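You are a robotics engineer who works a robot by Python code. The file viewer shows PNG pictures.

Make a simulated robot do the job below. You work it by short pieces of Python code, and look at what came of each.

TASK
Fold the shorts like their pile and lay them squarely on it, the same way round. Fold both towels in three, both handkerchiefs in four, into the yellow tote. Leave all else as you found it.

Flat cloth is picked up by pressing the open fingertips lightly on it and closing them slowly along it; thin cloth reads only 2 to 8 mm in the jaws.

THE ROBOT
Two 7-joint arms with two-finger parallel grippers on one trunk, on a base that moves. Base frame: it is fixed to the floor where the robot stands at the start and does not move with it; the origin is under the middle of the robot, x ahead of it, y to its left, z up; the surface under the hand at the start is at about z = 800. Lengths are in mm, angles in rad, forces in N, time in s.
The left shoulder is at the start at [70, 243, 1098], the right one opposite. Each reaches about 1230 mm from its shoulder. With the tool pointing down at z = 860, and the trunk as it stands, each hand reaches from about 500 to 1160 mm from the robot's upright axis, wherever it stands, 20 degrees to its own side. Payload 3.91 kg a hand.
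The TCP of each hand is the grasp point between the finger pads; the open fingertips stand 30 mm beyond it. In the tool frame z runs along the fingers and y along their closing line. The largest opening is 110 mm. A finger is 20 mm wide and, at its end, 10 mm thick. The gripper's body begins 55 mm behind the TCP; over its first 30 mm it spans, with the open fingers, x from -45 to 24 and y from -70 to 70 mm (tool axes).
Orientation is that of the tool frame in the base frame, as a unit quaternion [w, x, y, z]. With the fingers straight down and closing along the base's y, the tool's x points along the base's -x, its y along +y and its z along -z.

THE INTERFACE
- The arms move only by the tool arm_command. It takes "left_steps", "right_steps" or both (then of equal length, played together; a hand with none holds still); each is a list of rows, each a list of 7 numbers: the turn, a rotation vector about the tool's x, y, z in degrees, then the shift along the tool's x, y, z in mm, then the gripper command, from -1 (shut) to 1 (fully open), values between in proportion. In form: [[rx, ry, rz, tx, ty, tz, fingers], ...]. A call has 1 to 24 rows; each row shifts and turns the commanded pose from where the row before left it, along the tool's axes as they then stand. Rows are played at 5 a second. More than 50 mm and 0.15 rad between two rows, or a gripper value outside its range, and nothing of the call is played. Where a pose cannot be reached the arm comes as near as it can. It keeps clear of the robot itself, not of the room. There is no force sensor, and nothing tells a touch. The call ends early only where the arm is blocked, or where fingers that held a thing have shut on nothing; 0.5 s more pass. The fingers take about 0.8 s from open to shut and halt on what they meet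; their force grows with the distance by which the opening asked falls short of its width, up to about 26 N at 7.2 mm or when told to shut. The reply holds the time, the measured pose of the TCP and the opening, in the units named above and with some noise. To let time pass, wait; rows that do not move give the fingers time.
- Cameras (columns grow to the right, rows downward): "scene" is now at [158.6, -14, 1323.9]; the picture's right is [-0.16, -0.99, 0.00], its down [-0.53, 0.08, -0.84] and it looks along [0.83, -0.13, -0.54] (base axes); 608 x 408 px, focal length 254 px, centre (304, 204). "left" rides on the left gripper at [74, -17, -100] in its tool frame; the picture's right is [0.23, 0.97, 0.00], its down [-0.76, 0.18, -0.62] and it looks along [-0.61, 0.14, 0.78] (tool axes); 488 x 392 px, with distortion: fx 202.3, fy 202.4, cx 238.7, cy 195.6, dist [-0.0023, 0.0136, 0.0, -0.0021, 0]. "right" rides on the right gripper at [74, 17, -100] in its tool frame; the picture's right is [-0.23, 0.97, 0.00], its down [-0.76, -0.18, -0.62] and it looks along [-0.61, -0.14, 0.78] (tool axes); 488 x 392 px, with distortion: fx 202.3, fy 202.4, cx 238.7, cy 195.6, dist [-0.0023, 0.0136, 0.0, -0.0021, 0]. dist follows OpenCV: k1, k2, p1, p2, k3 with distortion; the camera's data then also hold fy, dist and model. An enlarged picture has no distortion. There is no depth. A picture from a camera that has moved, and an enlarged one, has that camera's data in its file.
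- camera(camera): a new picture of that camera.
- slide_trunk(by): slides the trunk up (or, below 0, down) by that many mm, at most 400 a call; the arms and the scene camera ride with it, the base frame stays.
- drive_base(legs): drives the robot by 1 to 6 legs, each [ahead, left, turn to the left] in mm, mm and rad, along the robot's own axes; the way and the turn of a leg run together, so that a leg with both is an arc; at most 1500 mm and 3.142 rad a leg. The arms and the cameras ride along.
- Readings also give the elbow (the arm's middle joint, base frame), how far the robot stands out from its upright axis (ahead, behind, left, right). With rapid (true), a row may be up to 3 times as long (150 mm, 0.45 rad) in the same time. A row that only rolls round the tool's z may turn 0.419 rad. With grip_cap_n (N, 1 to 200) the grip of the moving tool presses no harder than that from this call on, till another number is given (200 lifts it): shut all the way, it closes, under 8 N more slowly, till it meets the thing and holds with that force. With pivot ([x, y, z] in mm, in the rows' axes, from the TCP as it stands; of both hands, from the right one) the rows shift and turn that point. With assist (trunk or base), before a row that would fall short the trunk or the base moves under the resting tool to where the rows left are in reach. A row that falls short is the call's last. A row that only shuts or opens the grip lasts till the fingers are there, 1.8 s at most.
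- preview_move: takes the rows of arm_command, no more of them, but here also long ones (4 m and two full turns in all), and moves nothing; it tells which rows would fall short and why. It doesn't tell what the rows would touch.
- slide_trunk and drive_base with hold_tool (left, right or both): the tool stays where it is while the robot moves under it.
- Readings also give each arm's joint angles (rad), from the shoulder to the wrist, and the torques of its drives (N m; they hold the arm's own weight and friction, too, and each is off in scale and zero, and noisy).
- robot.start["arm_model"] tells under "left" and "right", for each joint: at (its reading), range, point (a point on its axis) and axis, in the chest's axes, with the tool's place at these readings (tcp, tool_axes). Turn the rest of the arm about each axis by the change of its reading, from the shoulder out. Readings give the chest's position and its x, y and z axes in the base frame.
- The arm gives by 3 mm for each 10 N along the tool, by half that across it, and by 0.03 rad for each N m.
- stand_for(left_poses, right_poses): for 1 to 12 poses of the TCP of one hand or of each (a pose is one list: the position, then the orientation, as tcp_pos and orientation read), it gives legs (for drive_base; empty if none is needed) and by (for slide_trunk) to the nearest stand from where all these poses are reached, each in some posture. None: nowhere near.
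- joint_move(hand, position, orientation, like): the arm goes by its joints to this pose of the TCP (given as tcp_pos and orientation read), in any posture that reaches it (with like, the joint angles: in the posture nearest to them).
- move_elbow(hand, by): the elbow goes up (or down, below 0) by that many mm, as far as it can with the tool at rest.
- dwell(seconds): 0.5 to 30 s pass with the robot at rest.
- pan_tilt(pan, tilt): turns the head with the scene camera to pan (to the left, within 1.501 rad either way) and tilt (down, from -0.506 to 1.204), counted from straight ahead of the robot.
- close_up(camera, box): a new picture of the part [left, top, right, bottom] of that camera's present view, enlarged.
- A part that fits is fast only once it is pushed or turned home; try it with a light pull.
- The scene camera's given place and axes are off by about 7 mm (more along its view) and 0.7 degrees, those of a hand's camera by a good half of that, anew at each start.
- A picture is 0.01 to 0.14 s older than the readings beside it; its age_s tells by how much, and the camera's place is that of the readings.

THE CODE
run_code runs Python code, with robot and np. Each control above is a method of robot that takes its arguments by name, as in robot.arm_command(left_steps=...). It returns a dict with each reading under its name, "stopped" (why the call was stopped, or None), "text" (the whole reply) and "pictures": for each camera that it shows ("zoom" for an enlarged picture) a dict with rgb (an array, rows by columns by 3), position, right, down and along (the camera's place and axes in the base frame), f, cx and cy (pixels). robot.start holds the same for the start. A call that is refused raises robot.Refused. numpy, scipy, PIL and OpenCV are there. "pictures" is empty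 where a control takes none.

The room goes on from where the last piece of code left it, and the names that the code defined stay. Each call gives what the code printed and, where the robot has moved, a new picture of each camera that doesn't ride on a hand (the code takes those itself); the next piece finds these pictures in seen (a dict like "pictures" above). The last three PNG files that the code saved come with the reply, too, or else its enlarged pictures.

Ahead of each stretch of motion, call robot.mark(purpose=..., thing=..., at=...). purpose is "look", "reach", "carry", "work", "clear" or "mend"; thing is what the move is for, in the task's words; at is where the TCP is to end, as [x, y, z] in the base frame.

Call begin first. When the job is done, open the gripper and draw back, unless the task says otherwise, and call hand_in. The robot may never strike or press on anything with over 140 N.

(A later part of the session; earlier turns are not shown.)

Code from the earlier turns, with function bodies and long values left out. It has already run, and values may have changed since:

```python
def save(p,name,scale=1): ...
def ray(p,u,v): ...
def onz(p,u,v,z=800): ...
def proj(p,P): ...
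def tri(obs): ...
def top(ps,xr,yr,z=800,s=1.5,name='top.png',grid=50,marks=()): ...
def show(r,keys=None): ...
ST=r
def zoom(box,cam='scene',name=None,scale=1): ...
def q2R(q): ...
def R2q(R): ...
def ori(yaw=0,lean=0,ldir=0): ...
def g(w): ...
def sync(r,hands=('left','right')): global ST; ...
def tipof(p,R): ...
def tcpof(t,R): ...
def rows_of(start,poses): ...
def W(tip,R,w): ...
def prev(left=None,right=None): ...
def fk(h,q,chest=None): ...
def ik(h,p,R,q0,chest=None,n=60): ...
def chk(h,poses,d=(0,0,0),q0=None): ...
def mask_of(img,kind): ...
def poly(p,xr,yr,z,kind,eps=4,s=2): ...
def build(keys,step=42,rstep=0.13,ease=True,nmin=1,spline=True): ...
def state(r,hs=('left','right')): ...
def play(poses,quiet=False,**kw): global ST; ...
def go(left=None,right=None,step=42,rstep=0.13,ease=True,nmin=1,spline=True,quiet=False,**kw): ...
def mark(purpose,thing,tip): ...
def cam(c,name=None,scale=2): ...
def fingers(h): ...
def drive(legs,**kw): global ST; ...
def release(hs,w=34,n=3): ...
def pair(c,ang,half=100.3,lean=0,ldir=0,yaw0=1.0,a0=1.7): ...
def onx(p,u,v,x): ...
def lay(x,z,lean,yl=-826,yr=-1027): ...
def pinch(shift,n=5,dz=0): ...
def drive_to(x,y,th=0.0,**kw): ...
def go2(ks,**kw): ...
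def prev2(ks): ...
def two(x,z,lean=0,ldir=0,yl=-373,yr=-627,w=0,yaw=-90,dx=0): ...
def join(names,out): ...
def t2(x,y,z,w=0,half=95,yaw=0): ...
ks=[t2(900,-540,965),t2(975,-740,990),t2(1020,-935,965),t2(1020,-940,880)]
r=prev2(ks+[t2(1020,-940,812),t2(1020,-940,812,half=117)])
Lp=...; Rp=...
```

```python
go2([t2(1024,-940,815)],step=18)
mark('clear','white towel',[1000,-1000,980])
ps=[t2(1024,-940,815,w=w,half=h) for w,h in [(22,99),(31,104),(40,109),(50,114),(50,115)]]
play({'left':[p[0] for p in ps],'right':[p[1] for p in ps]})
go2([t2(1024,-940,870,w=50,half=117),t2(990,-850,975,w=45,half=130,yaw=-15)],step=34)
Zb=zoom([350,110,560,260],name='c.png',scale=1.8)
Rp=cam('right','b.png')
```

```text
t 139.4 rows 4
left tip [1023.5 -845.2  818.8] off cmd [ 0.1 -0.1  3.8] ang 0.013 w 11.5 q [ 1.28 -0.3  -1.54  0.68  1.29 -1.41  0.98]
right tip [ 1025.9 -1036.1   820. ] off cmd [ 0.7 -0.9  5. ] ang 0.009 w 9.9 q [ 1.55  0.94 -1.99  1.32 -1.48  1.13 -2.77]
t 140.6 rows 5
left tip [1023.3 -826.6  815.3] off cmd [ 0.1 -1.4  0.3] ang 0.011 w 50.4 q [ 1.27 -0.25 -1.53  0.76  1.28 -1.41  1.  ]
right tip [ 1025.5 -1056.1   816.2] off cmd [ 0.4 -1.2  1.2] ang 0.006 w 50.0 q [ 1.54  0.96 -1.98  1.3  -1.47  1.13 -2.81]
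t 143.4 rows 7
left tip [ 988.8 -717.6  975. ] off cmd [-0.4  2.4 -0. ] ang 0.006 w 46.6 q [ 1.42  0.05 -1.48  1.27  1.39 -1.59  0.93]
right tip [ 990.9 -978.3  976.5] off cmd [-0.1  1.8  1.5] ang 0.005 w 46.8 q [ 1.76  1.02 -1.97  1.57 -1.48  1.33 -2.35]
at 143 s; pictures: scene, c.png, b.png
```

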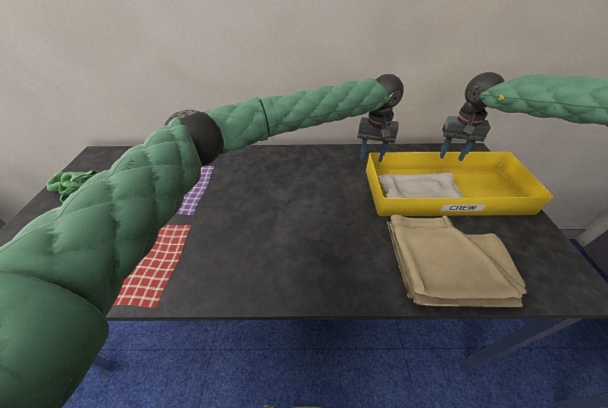

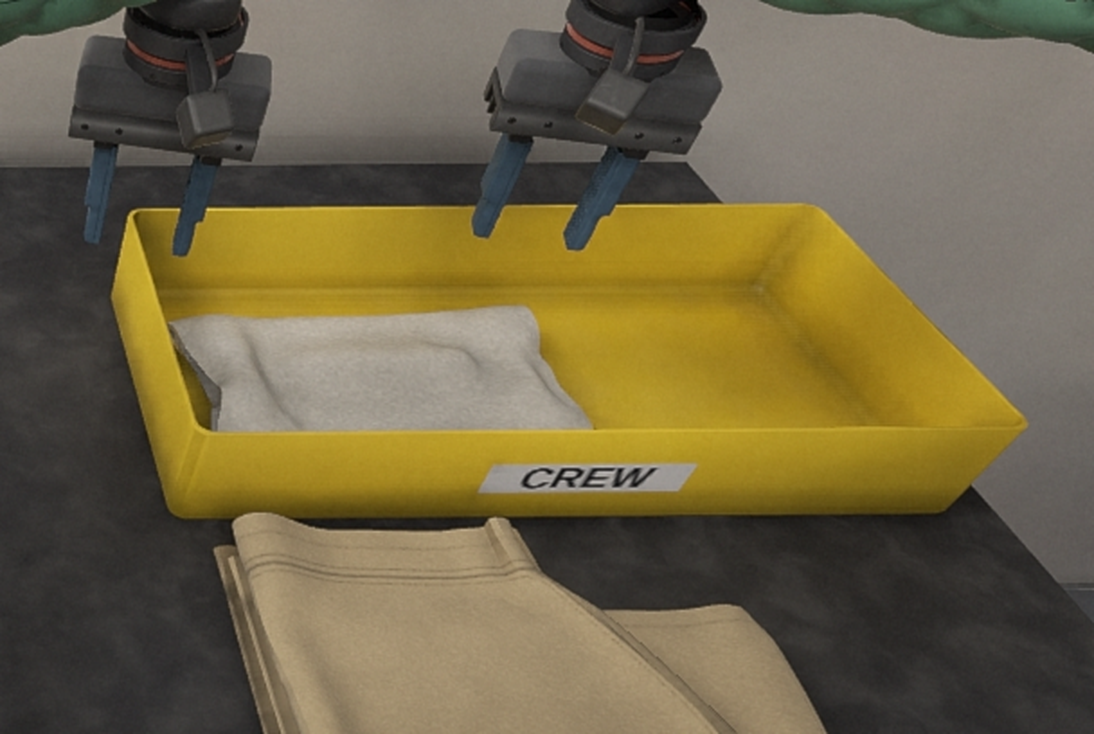

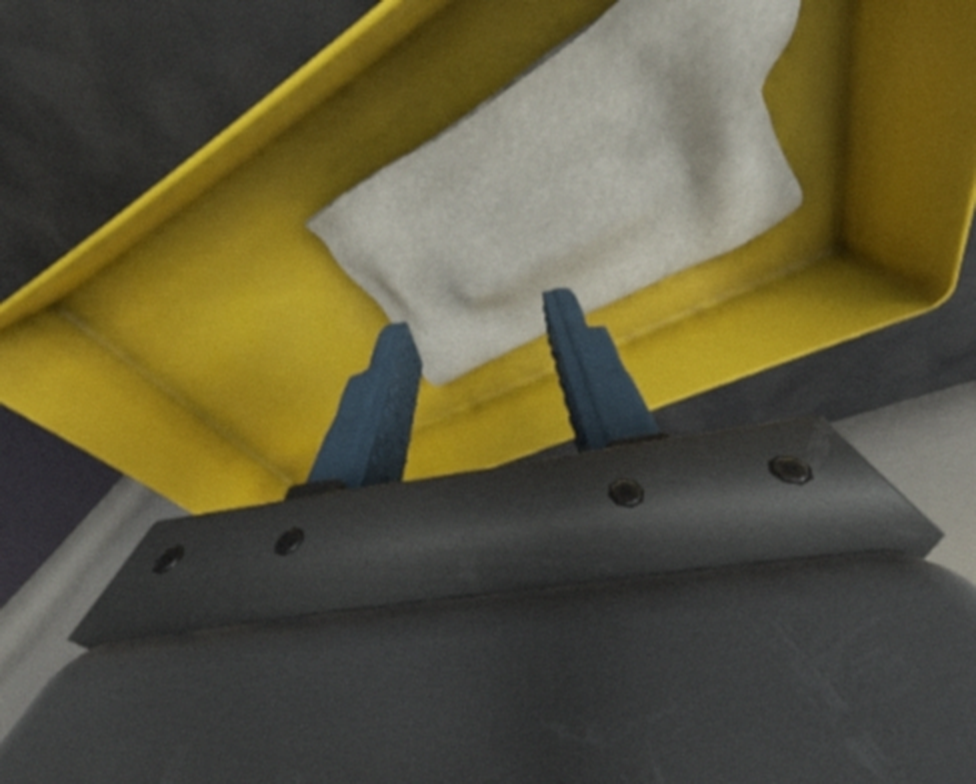

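```python
Za=zoom([375,160,480,210],name='a.png',scale=2)
Rz=zoom([140,0,420,200],'right','b.png',2)
top(Rp,(900,1150),(-1130,-760),820,3,'c.png',20)
```

```text
at 143 s; pictures: a.png, b.png, c.png
```

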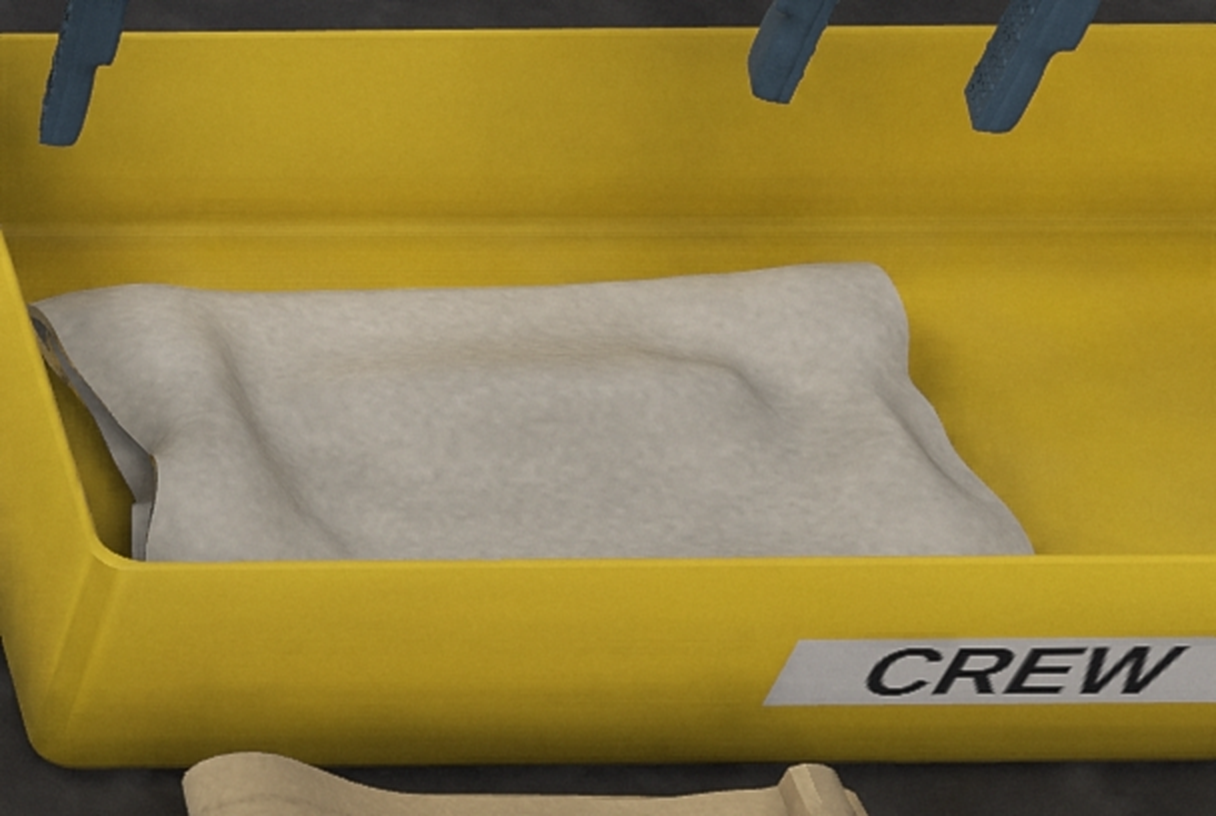

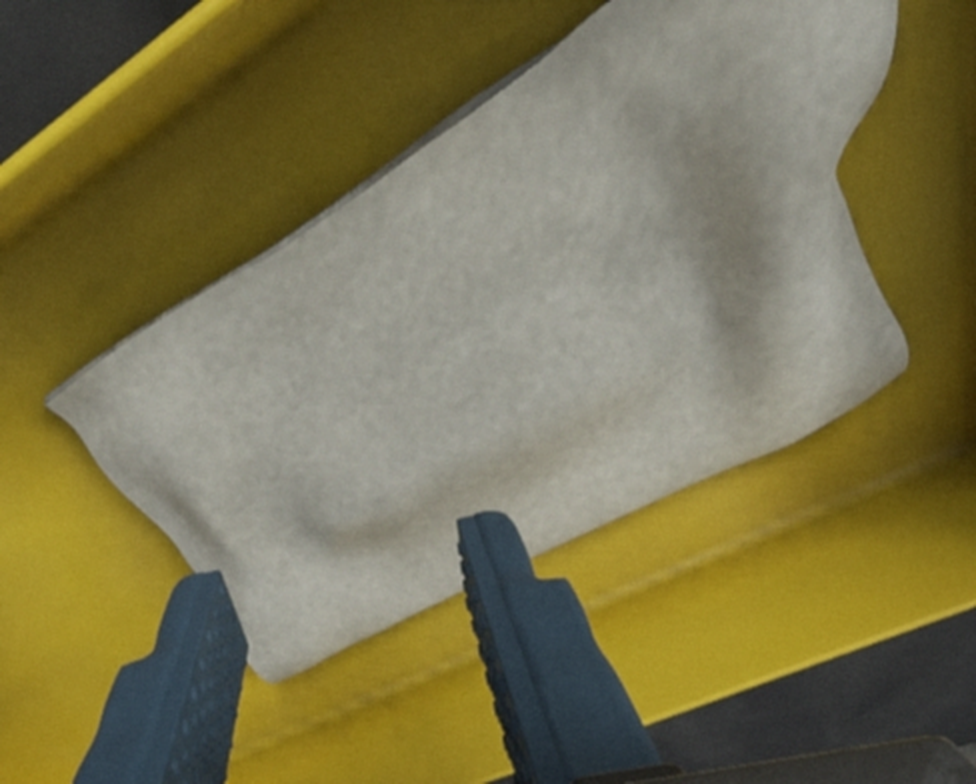

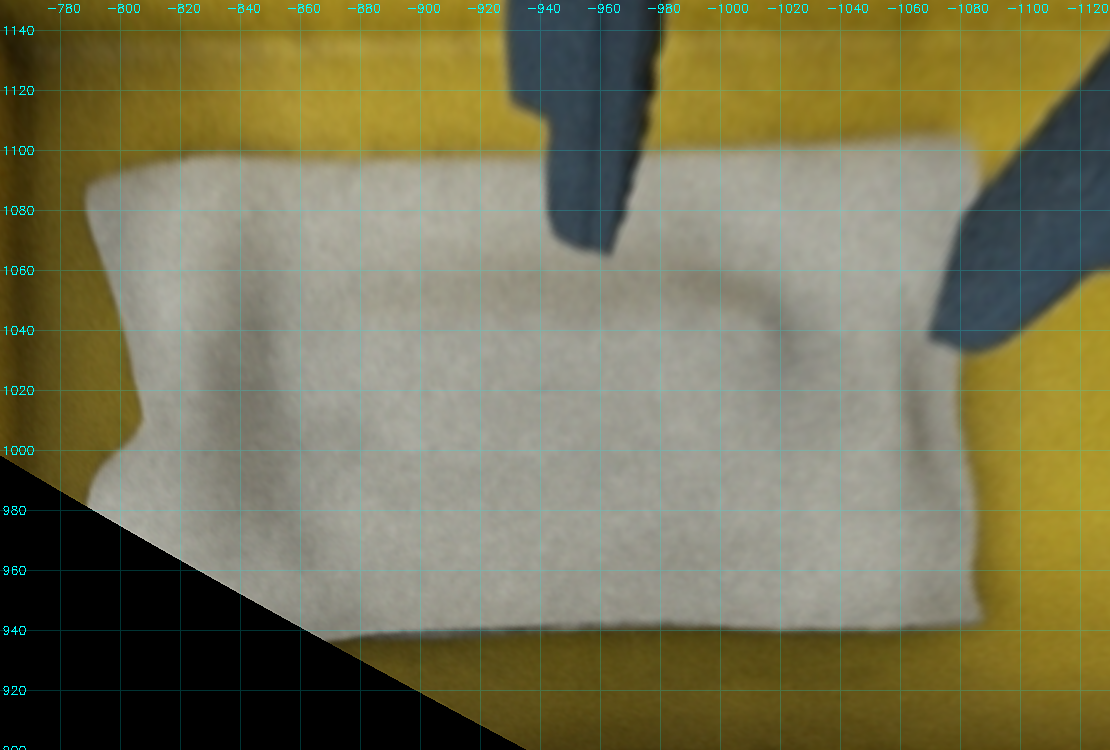

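```python
mark('reach','green towel',[1040,120,975])
drive_to(200,330)
S4=cam('scene')
u=proj(S4,[1060,390,820]);print(u)
ZG2=zoom([u[0]-52,u[1]-33,u[0]+52,u[1]+37],name='a.png',scale=2.4)
Lp=cam('left','b.png')
```

```text
drive None [203.2, 314.1, -0.004] t 148.2
left tip [1033.1   87.3  975.1] off cmd [0. 0. 0.] ang 0.0 w 46.6 q [ 1.42  0.05 -1.48  1.27  1.39 -1.59  0.93]
right tip [1031.6 -173.2  977.1] off cmd [0. 0. 0.] ang 0.0 w 46.8 q [ 1.76  1.02 -1.97  1.57 -1.48  1.33 -2.35]
[282.14173586 189.01801139]
at 148 s; pictures: scene, a.png, b.png
```

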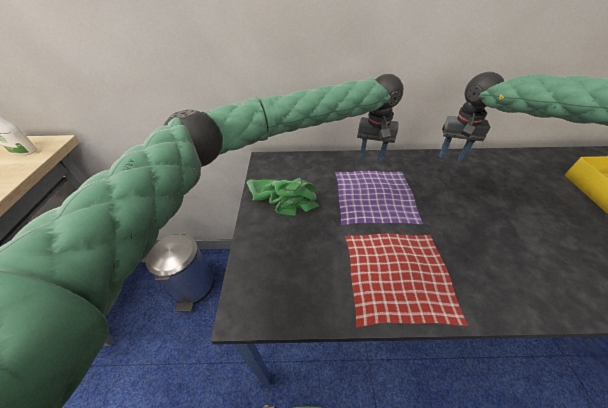

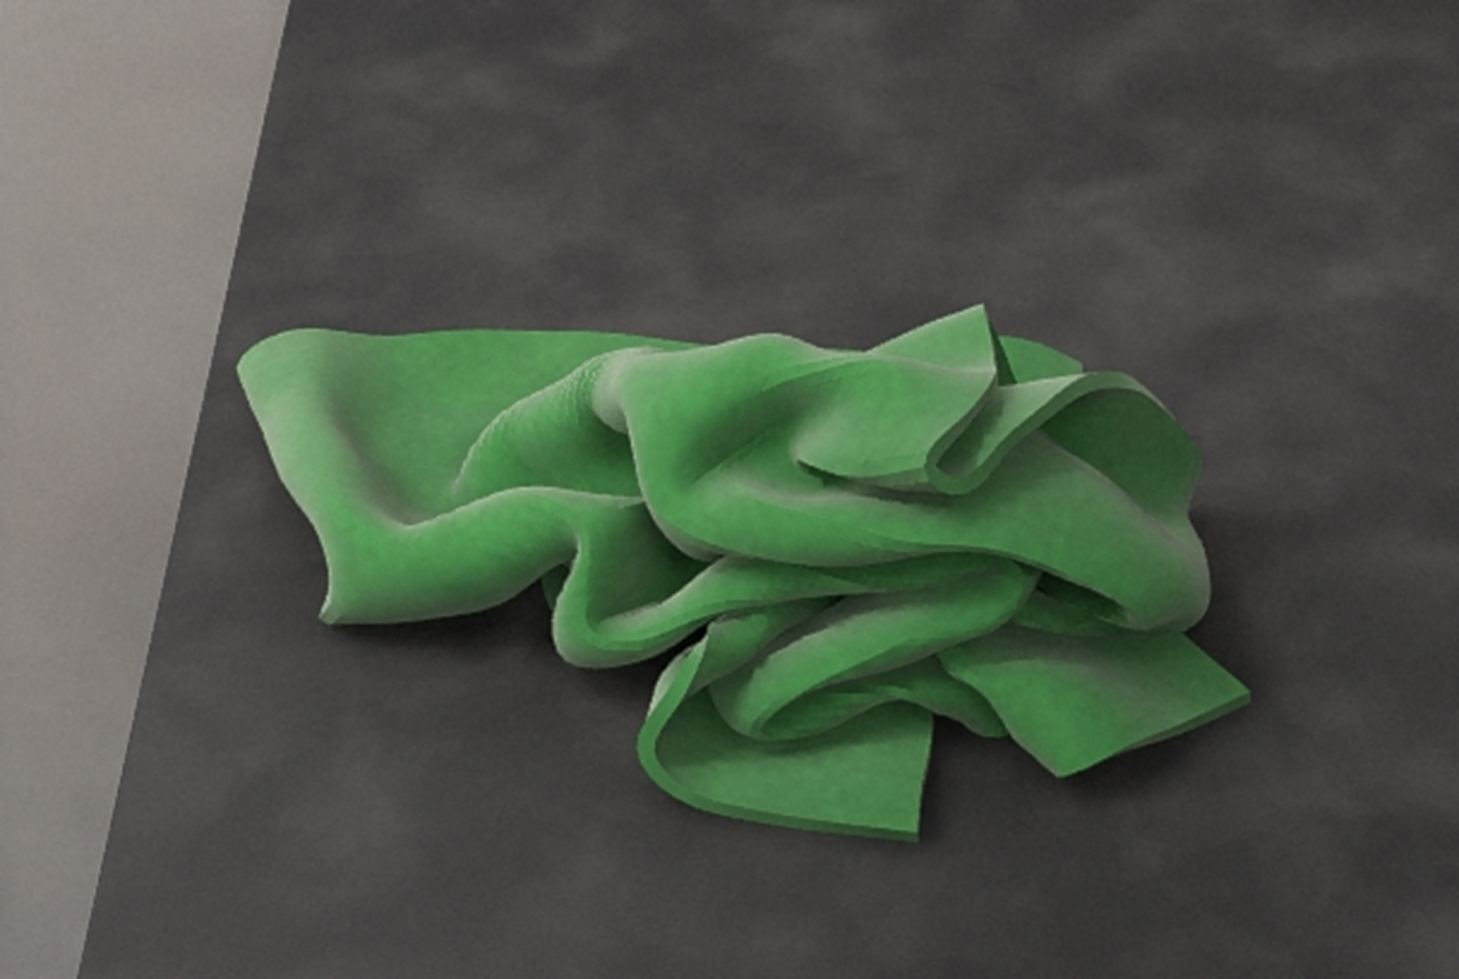

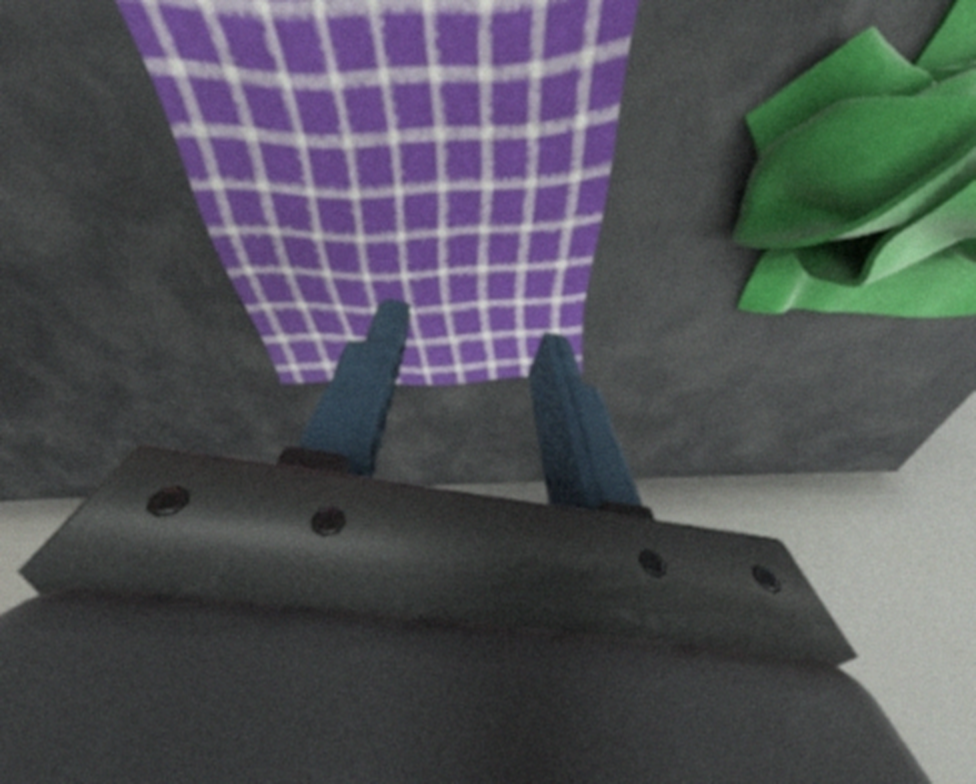

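```python
Lprev=Lp
mark('reach','green towel',[1140,300,940])
Lk=[W([1130,490,950],ori(-80),40)];Rk=[W([1140,270,950],ori(-80),40)]
r=prev(Lk,Rk)
if 'every row' in r['text']:
    go(left=Lk,right=Rk,step=40)
    Lp=cam('left');Rp=cam('right')
    Lz=zoom([120,30,380,240],'left','a.png',2.4);Rz=zoom([100,0,360,210],'right','b.png',2.4)
```

```text
every row is in reach
t 151.8 rows 12
left tip [1130.6  490.   948.9] off cmd [ 0.8 -0.1 -1.1] ang 0.007 w 40.7 q [ 1.42  0.58 -1.5   1.37  1.44 -1.53 -0.6 ]
right tip [1141.3  269.3  949.5] off cmd [ 1.2 -0.7 -0.5] ang 0.005 w 40.9 q [ 1.67  0.34 -1.93  1.27 -1.4   1.28 -0.86]
at 152 s; pictures: scene, a.png, b.png
```

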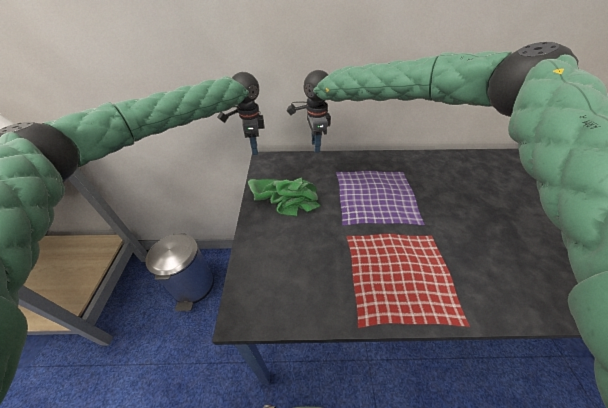

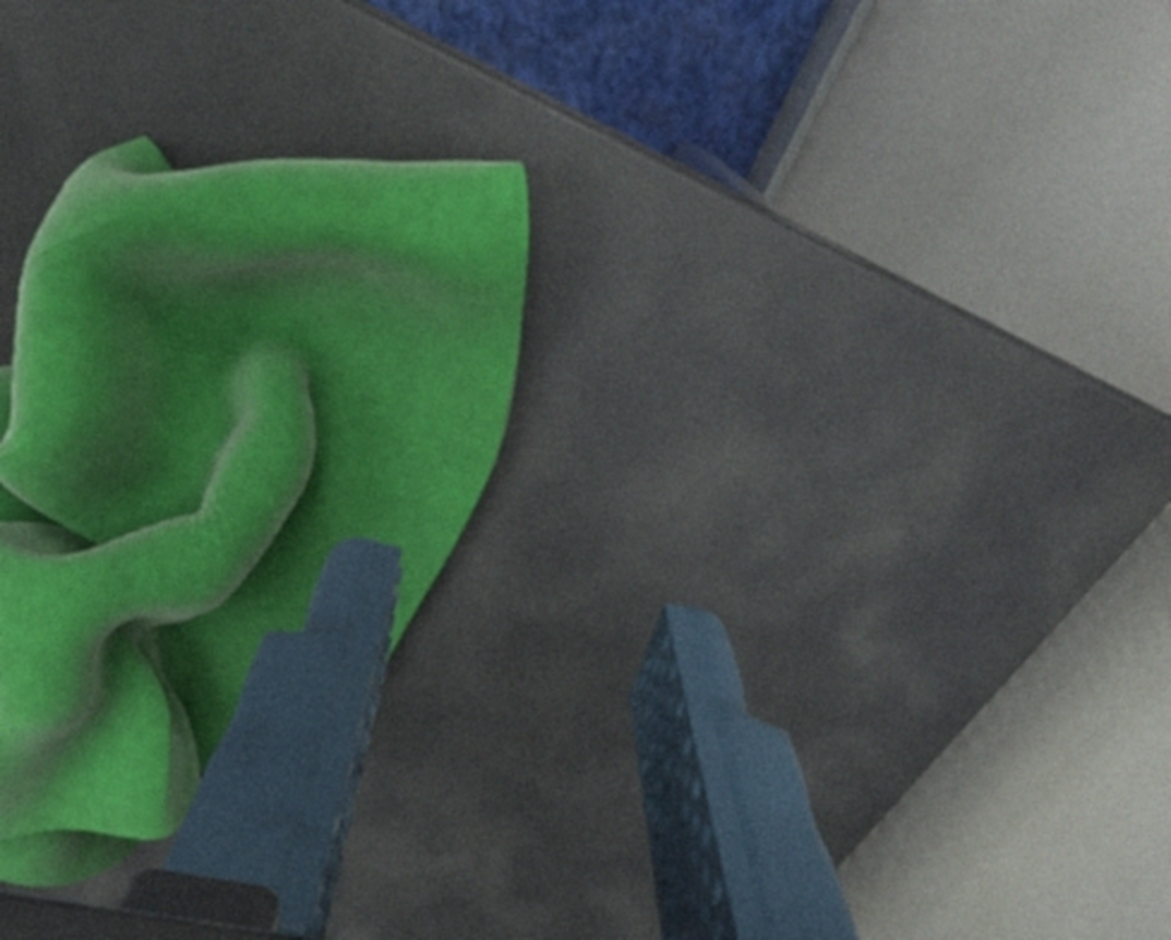

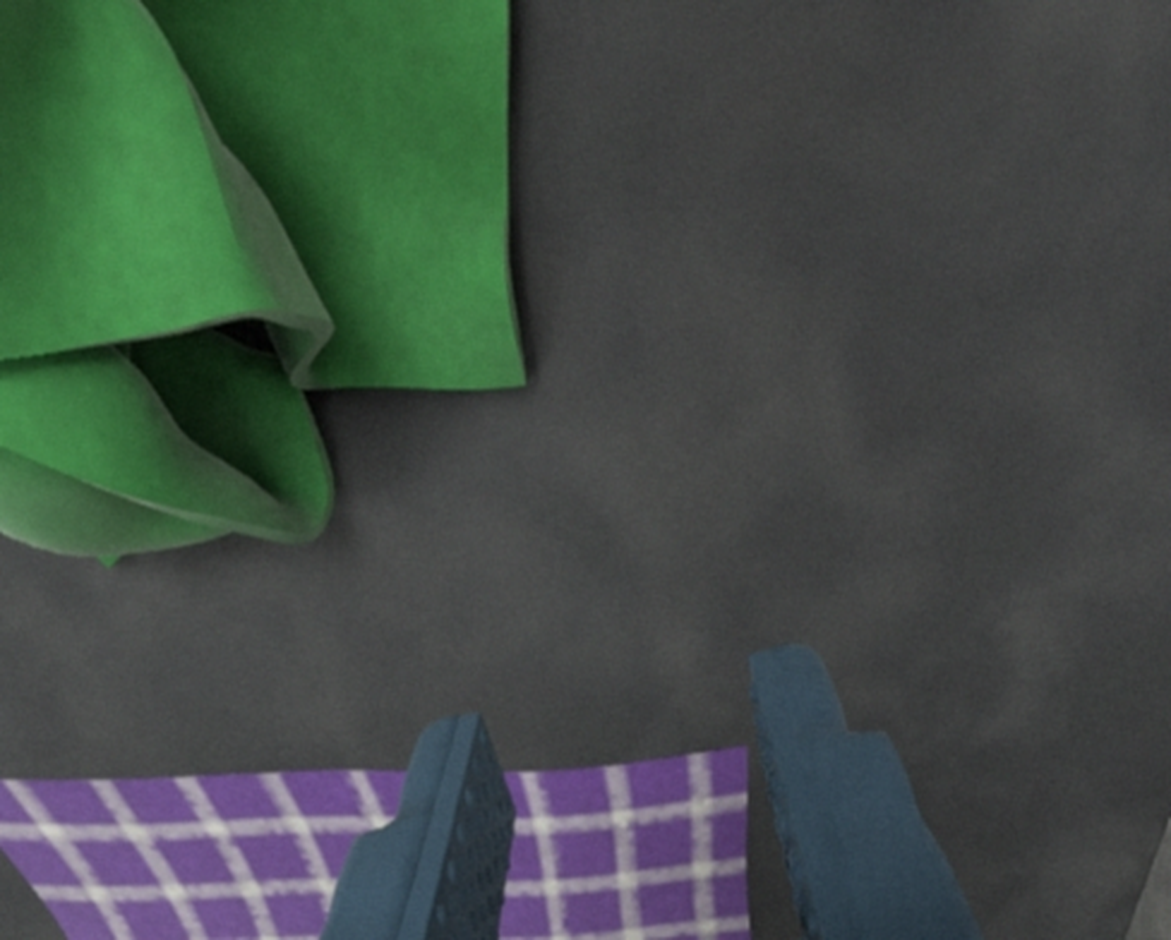

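```python
print([np.round(onz(ZG2,u/2.4,v/2.4,805)) for u,v in [(917,831),(931,715),(700,800),(1249,690),(1185,633),(1120,748),(1060,772)]])
print(tri([(ZG2,1249/2.4,692/2.4),(Lprev,746/2,118/2)]),tri([(ZG2,1060/2.4,773/2.4),(Lprev,873/2,28/2)]))
top(ZG2,(900,1080),(220,440),805,5,'a.png',20)
top(Lprev,(900,1080),(220,440),805,5,'b.png',20)
```

```text
[array([940., 338., 805.]), array([980., 335., 805.]), array([951., 393., 805.]), array([988., 252., 805.]), array([1009.,  268.,  805.]), array([968., 286., 805.]), array([960., 301., 805.])]
(array([991.46816194, 253.11418231, 802.50930175]), [2.0, 2.0]) (array([956.71753993, 302.02785791, 808.57719359]), [0.7, 0.7])
at 152 s; pictures: a.png, b.png
```

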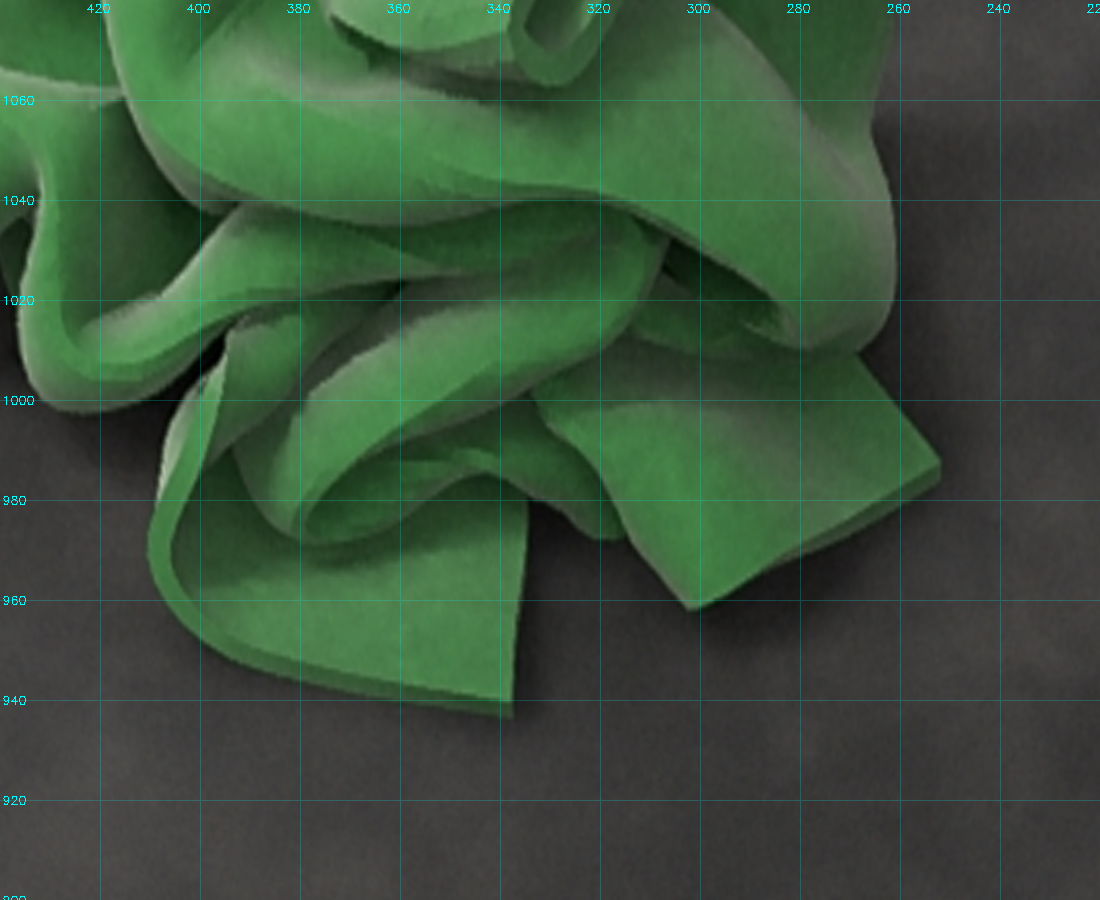

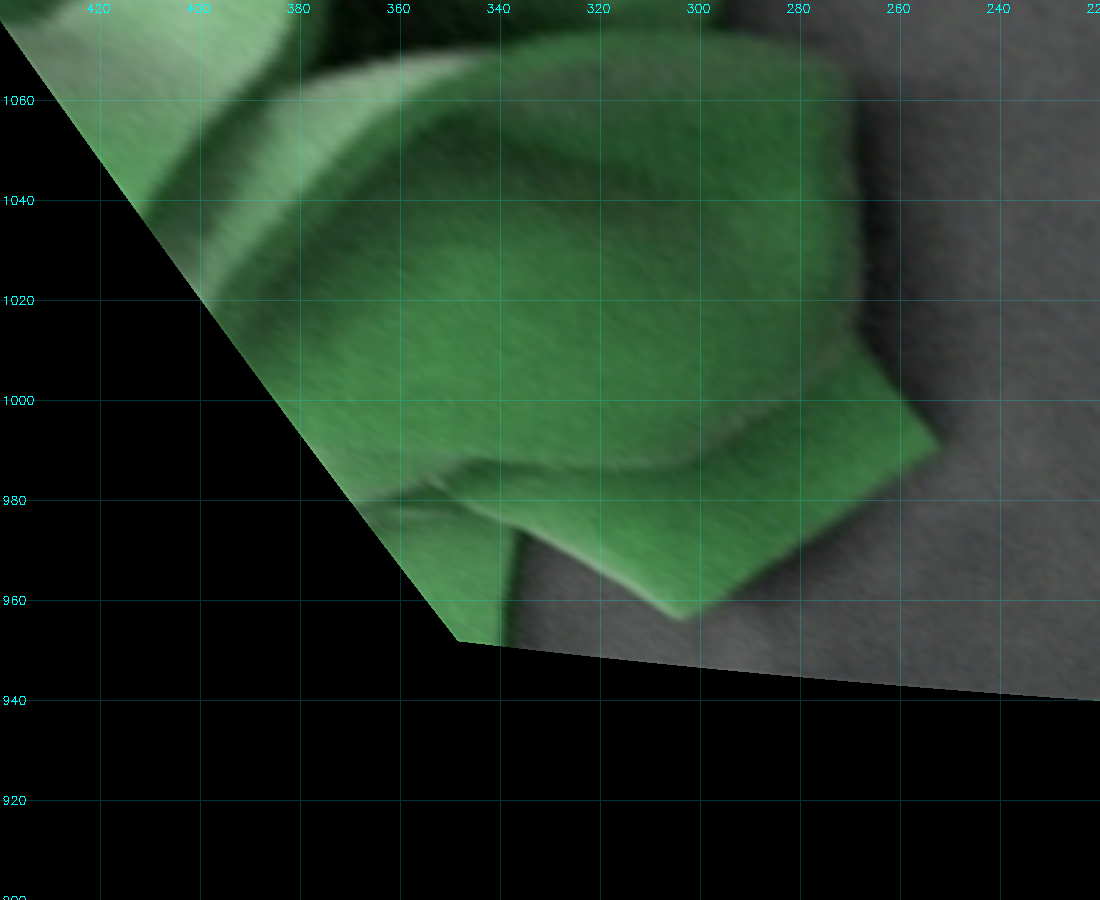

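```python
sync(ST)
mark('reach','green towel',[956,353,800])
Lk=[W([985,375,905],ori(-20),34),W([948,351,845],ori(-5),34)]
Rk=[W([1030,190,930],ori(-65),36),W([985,165,900],ori(-58),36)]
r=prev(Lk,Rk)
if 'every row' in r['text']:
    go(left=Lk,right=Rk,step=40,rstep=0.14)
    Lp=cam('left','b.png')
    top(Lp,(900,1020),(290,420),805,6,'a.png',20,fingers('left'))
```

```text
every row is in reach
t 155.1 rows 11
left tip [948.5 349.6 845.4] off cmd [ 0.4 -1.3  0.4] ang 0.005 w 34.7 q [ 1.23  0.55 -1.52  1.75  1.25 -1.5   1.13]
right tip [984.2 164.7 900. ] off cmd [-0.8 -0.5  0. ] ang 0.006 w 37.8 q [ 1.68  0.64 -2.    1.75 -1.55  1.18 -1.04]
at 155 s; pictures: scene, b.png, a.png
```

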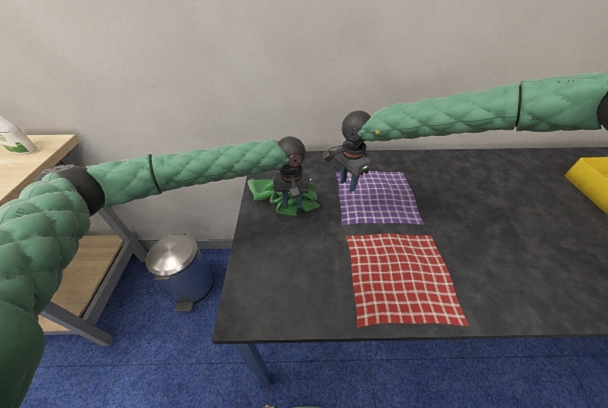

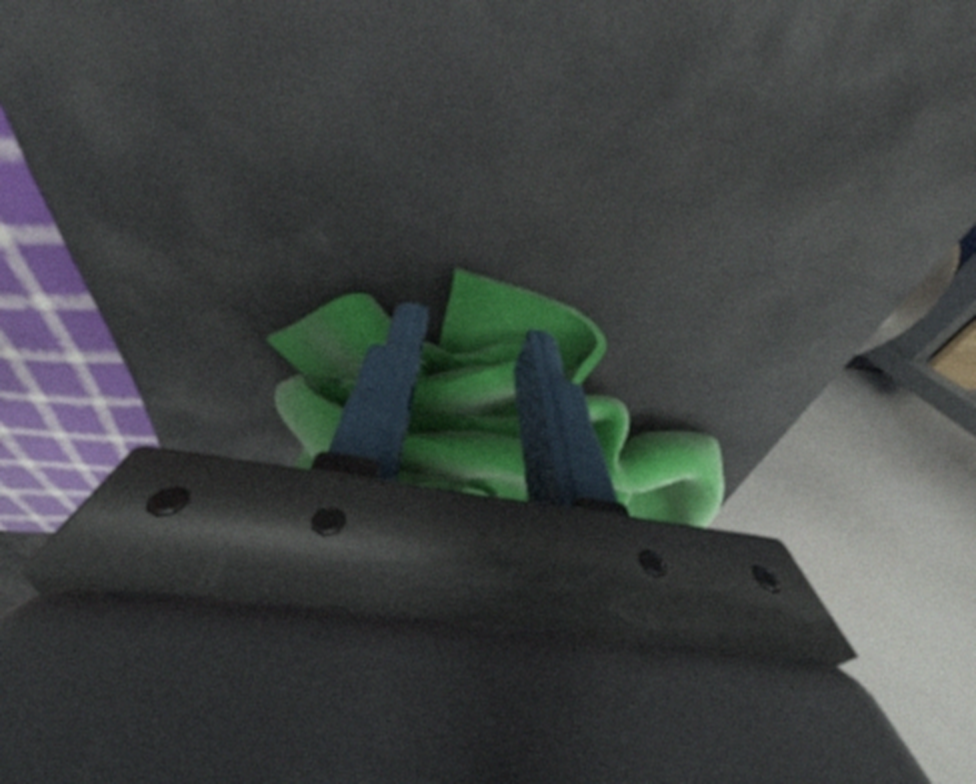

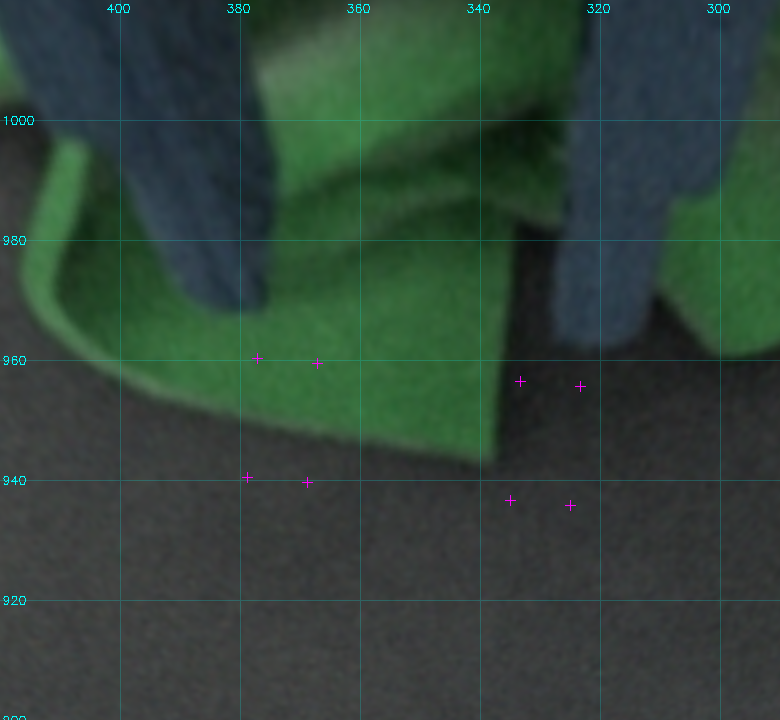

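```python
go(left=[W([950,353,816],ori(-5),38),W([959,353.5,810],ori(-5),38),W([959,353.5,799.5],ori(-5),38)],step=12)
pinch({'left':(1,8)})
Lp=cam('left','b.png')
mark('reach','green towel',[990,275,800])
Lk=[W([950,375,822],ori(-12),0),W([925,470,850],ori(-55),0)]
Rk=[W([985,180,895],ori(-58),36),W([985,262,865],ori(-58),34)]
r=prev(Lk,Rk)
if 'every row' in r['text'] and ST['left_gripper_width']>2:
    go(left=Lk,right=Rk,step=26,rstep=0.13)
    Rp=cam('right','c.png')
    top(Rp,(920,1060),(220,380),805,5,'a.png',20,fingers('right'))
```

```text
t 156.6 rows 5
left tip [959.4 352.2 802.9] off cmd [ 0.3 -1.4  3.4] ang 0.005 w 38.0 q [ 1.2   0.53 -1.54  1.69  1.22 -1.45  1.09]
t 158.1 rows 7
left tip [960.7 359.1 802.8] off cmd [ 0.6 -2.3  3.3] ang 0.005 w 4.5 q [ 1.2   0.54 -1.53  1.69  1.22 -1.44  1.08]
every row is in reach
t 160.9 rows 8
left tip [925.4 469.3 848.9] off cmd [ 0.3 -0.6 -1.1] ang 0.004 w 4.5 q [ 1.29  0.76 -1.59  1.87  1.3  -1.42  0.18]
right tip [984.3 262.9 865.8] off cmd [-0.6  0.8  0.8] ang 0.005 w 34.7 q [ 1.63  0.48 -2.    1.68 -1.57  1.16 -0.94]
at 161 s; pictures: scene, b.png, c.png, a.png
```

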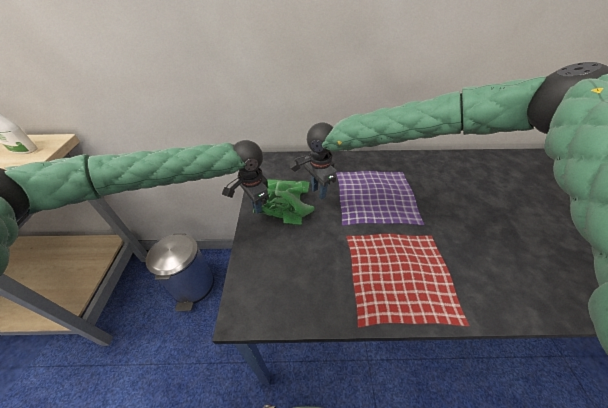

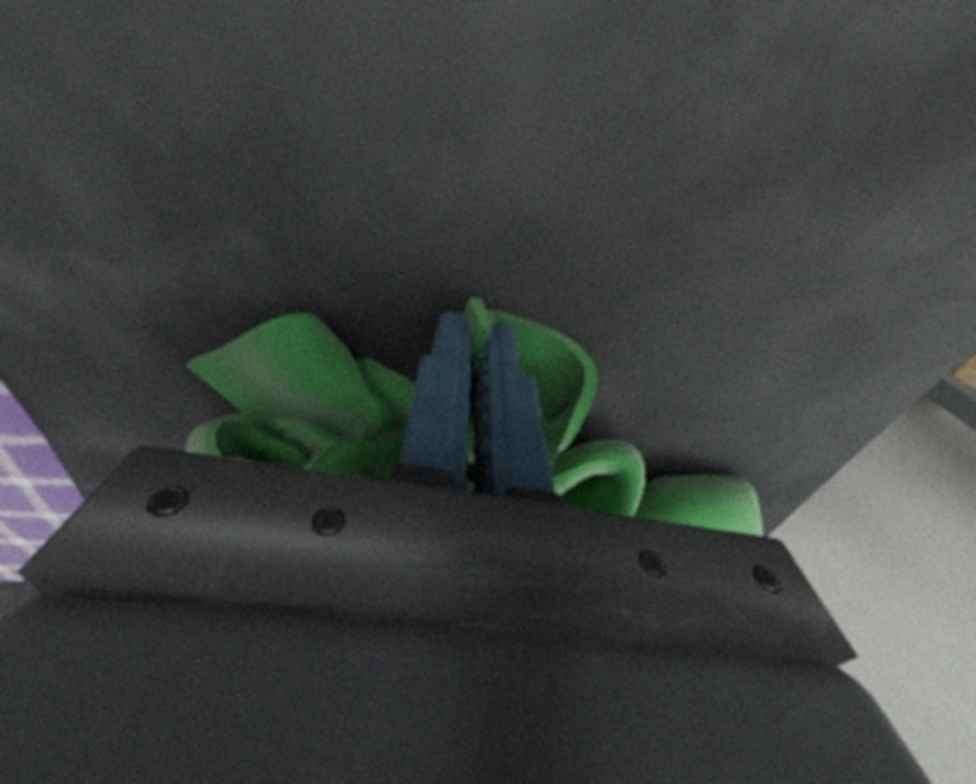

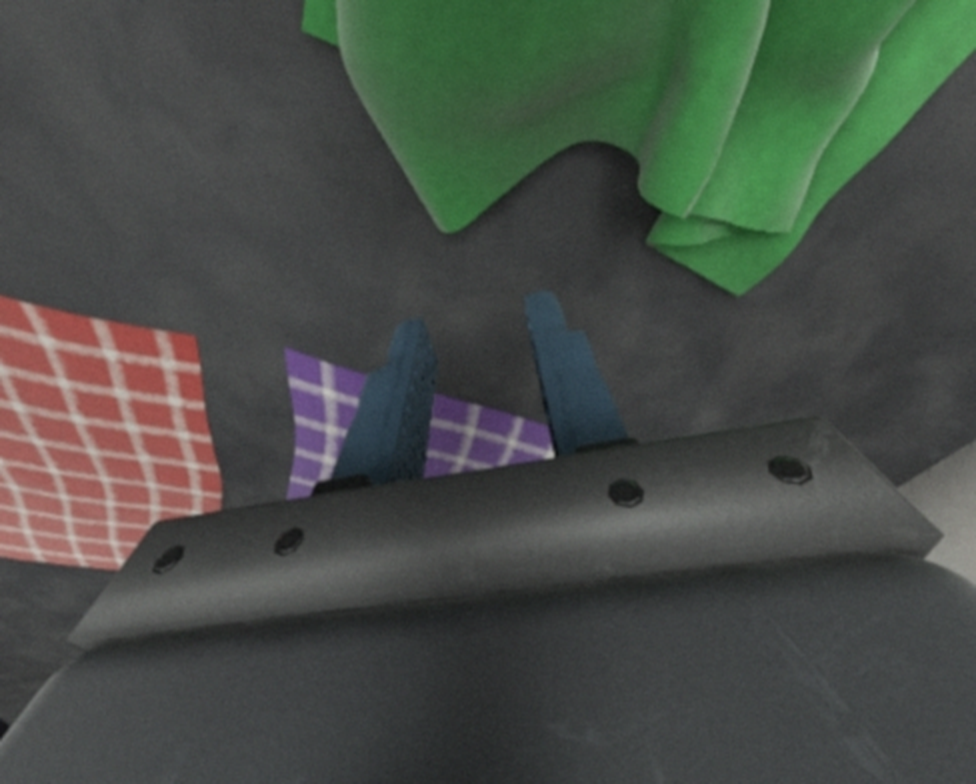

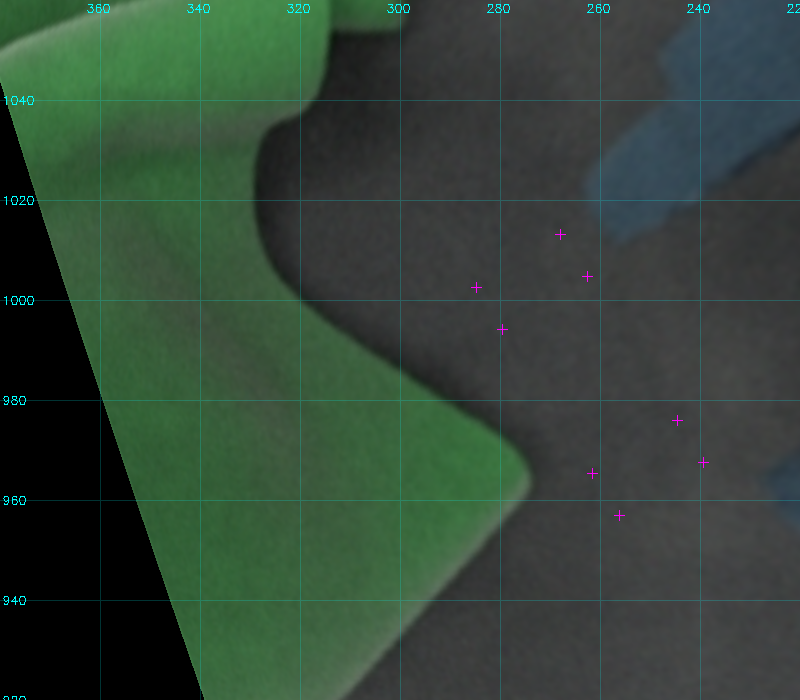

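```python
ZG3=zoom([235,168,335,235],name='a.png',scale=2.4)
Lp=cam('left','b.png')
Rz=zoom([120,0,340,140],'right','c.png',2.2)
```

```text
at 161 s; pictures: a.png, b.png, c.png
```

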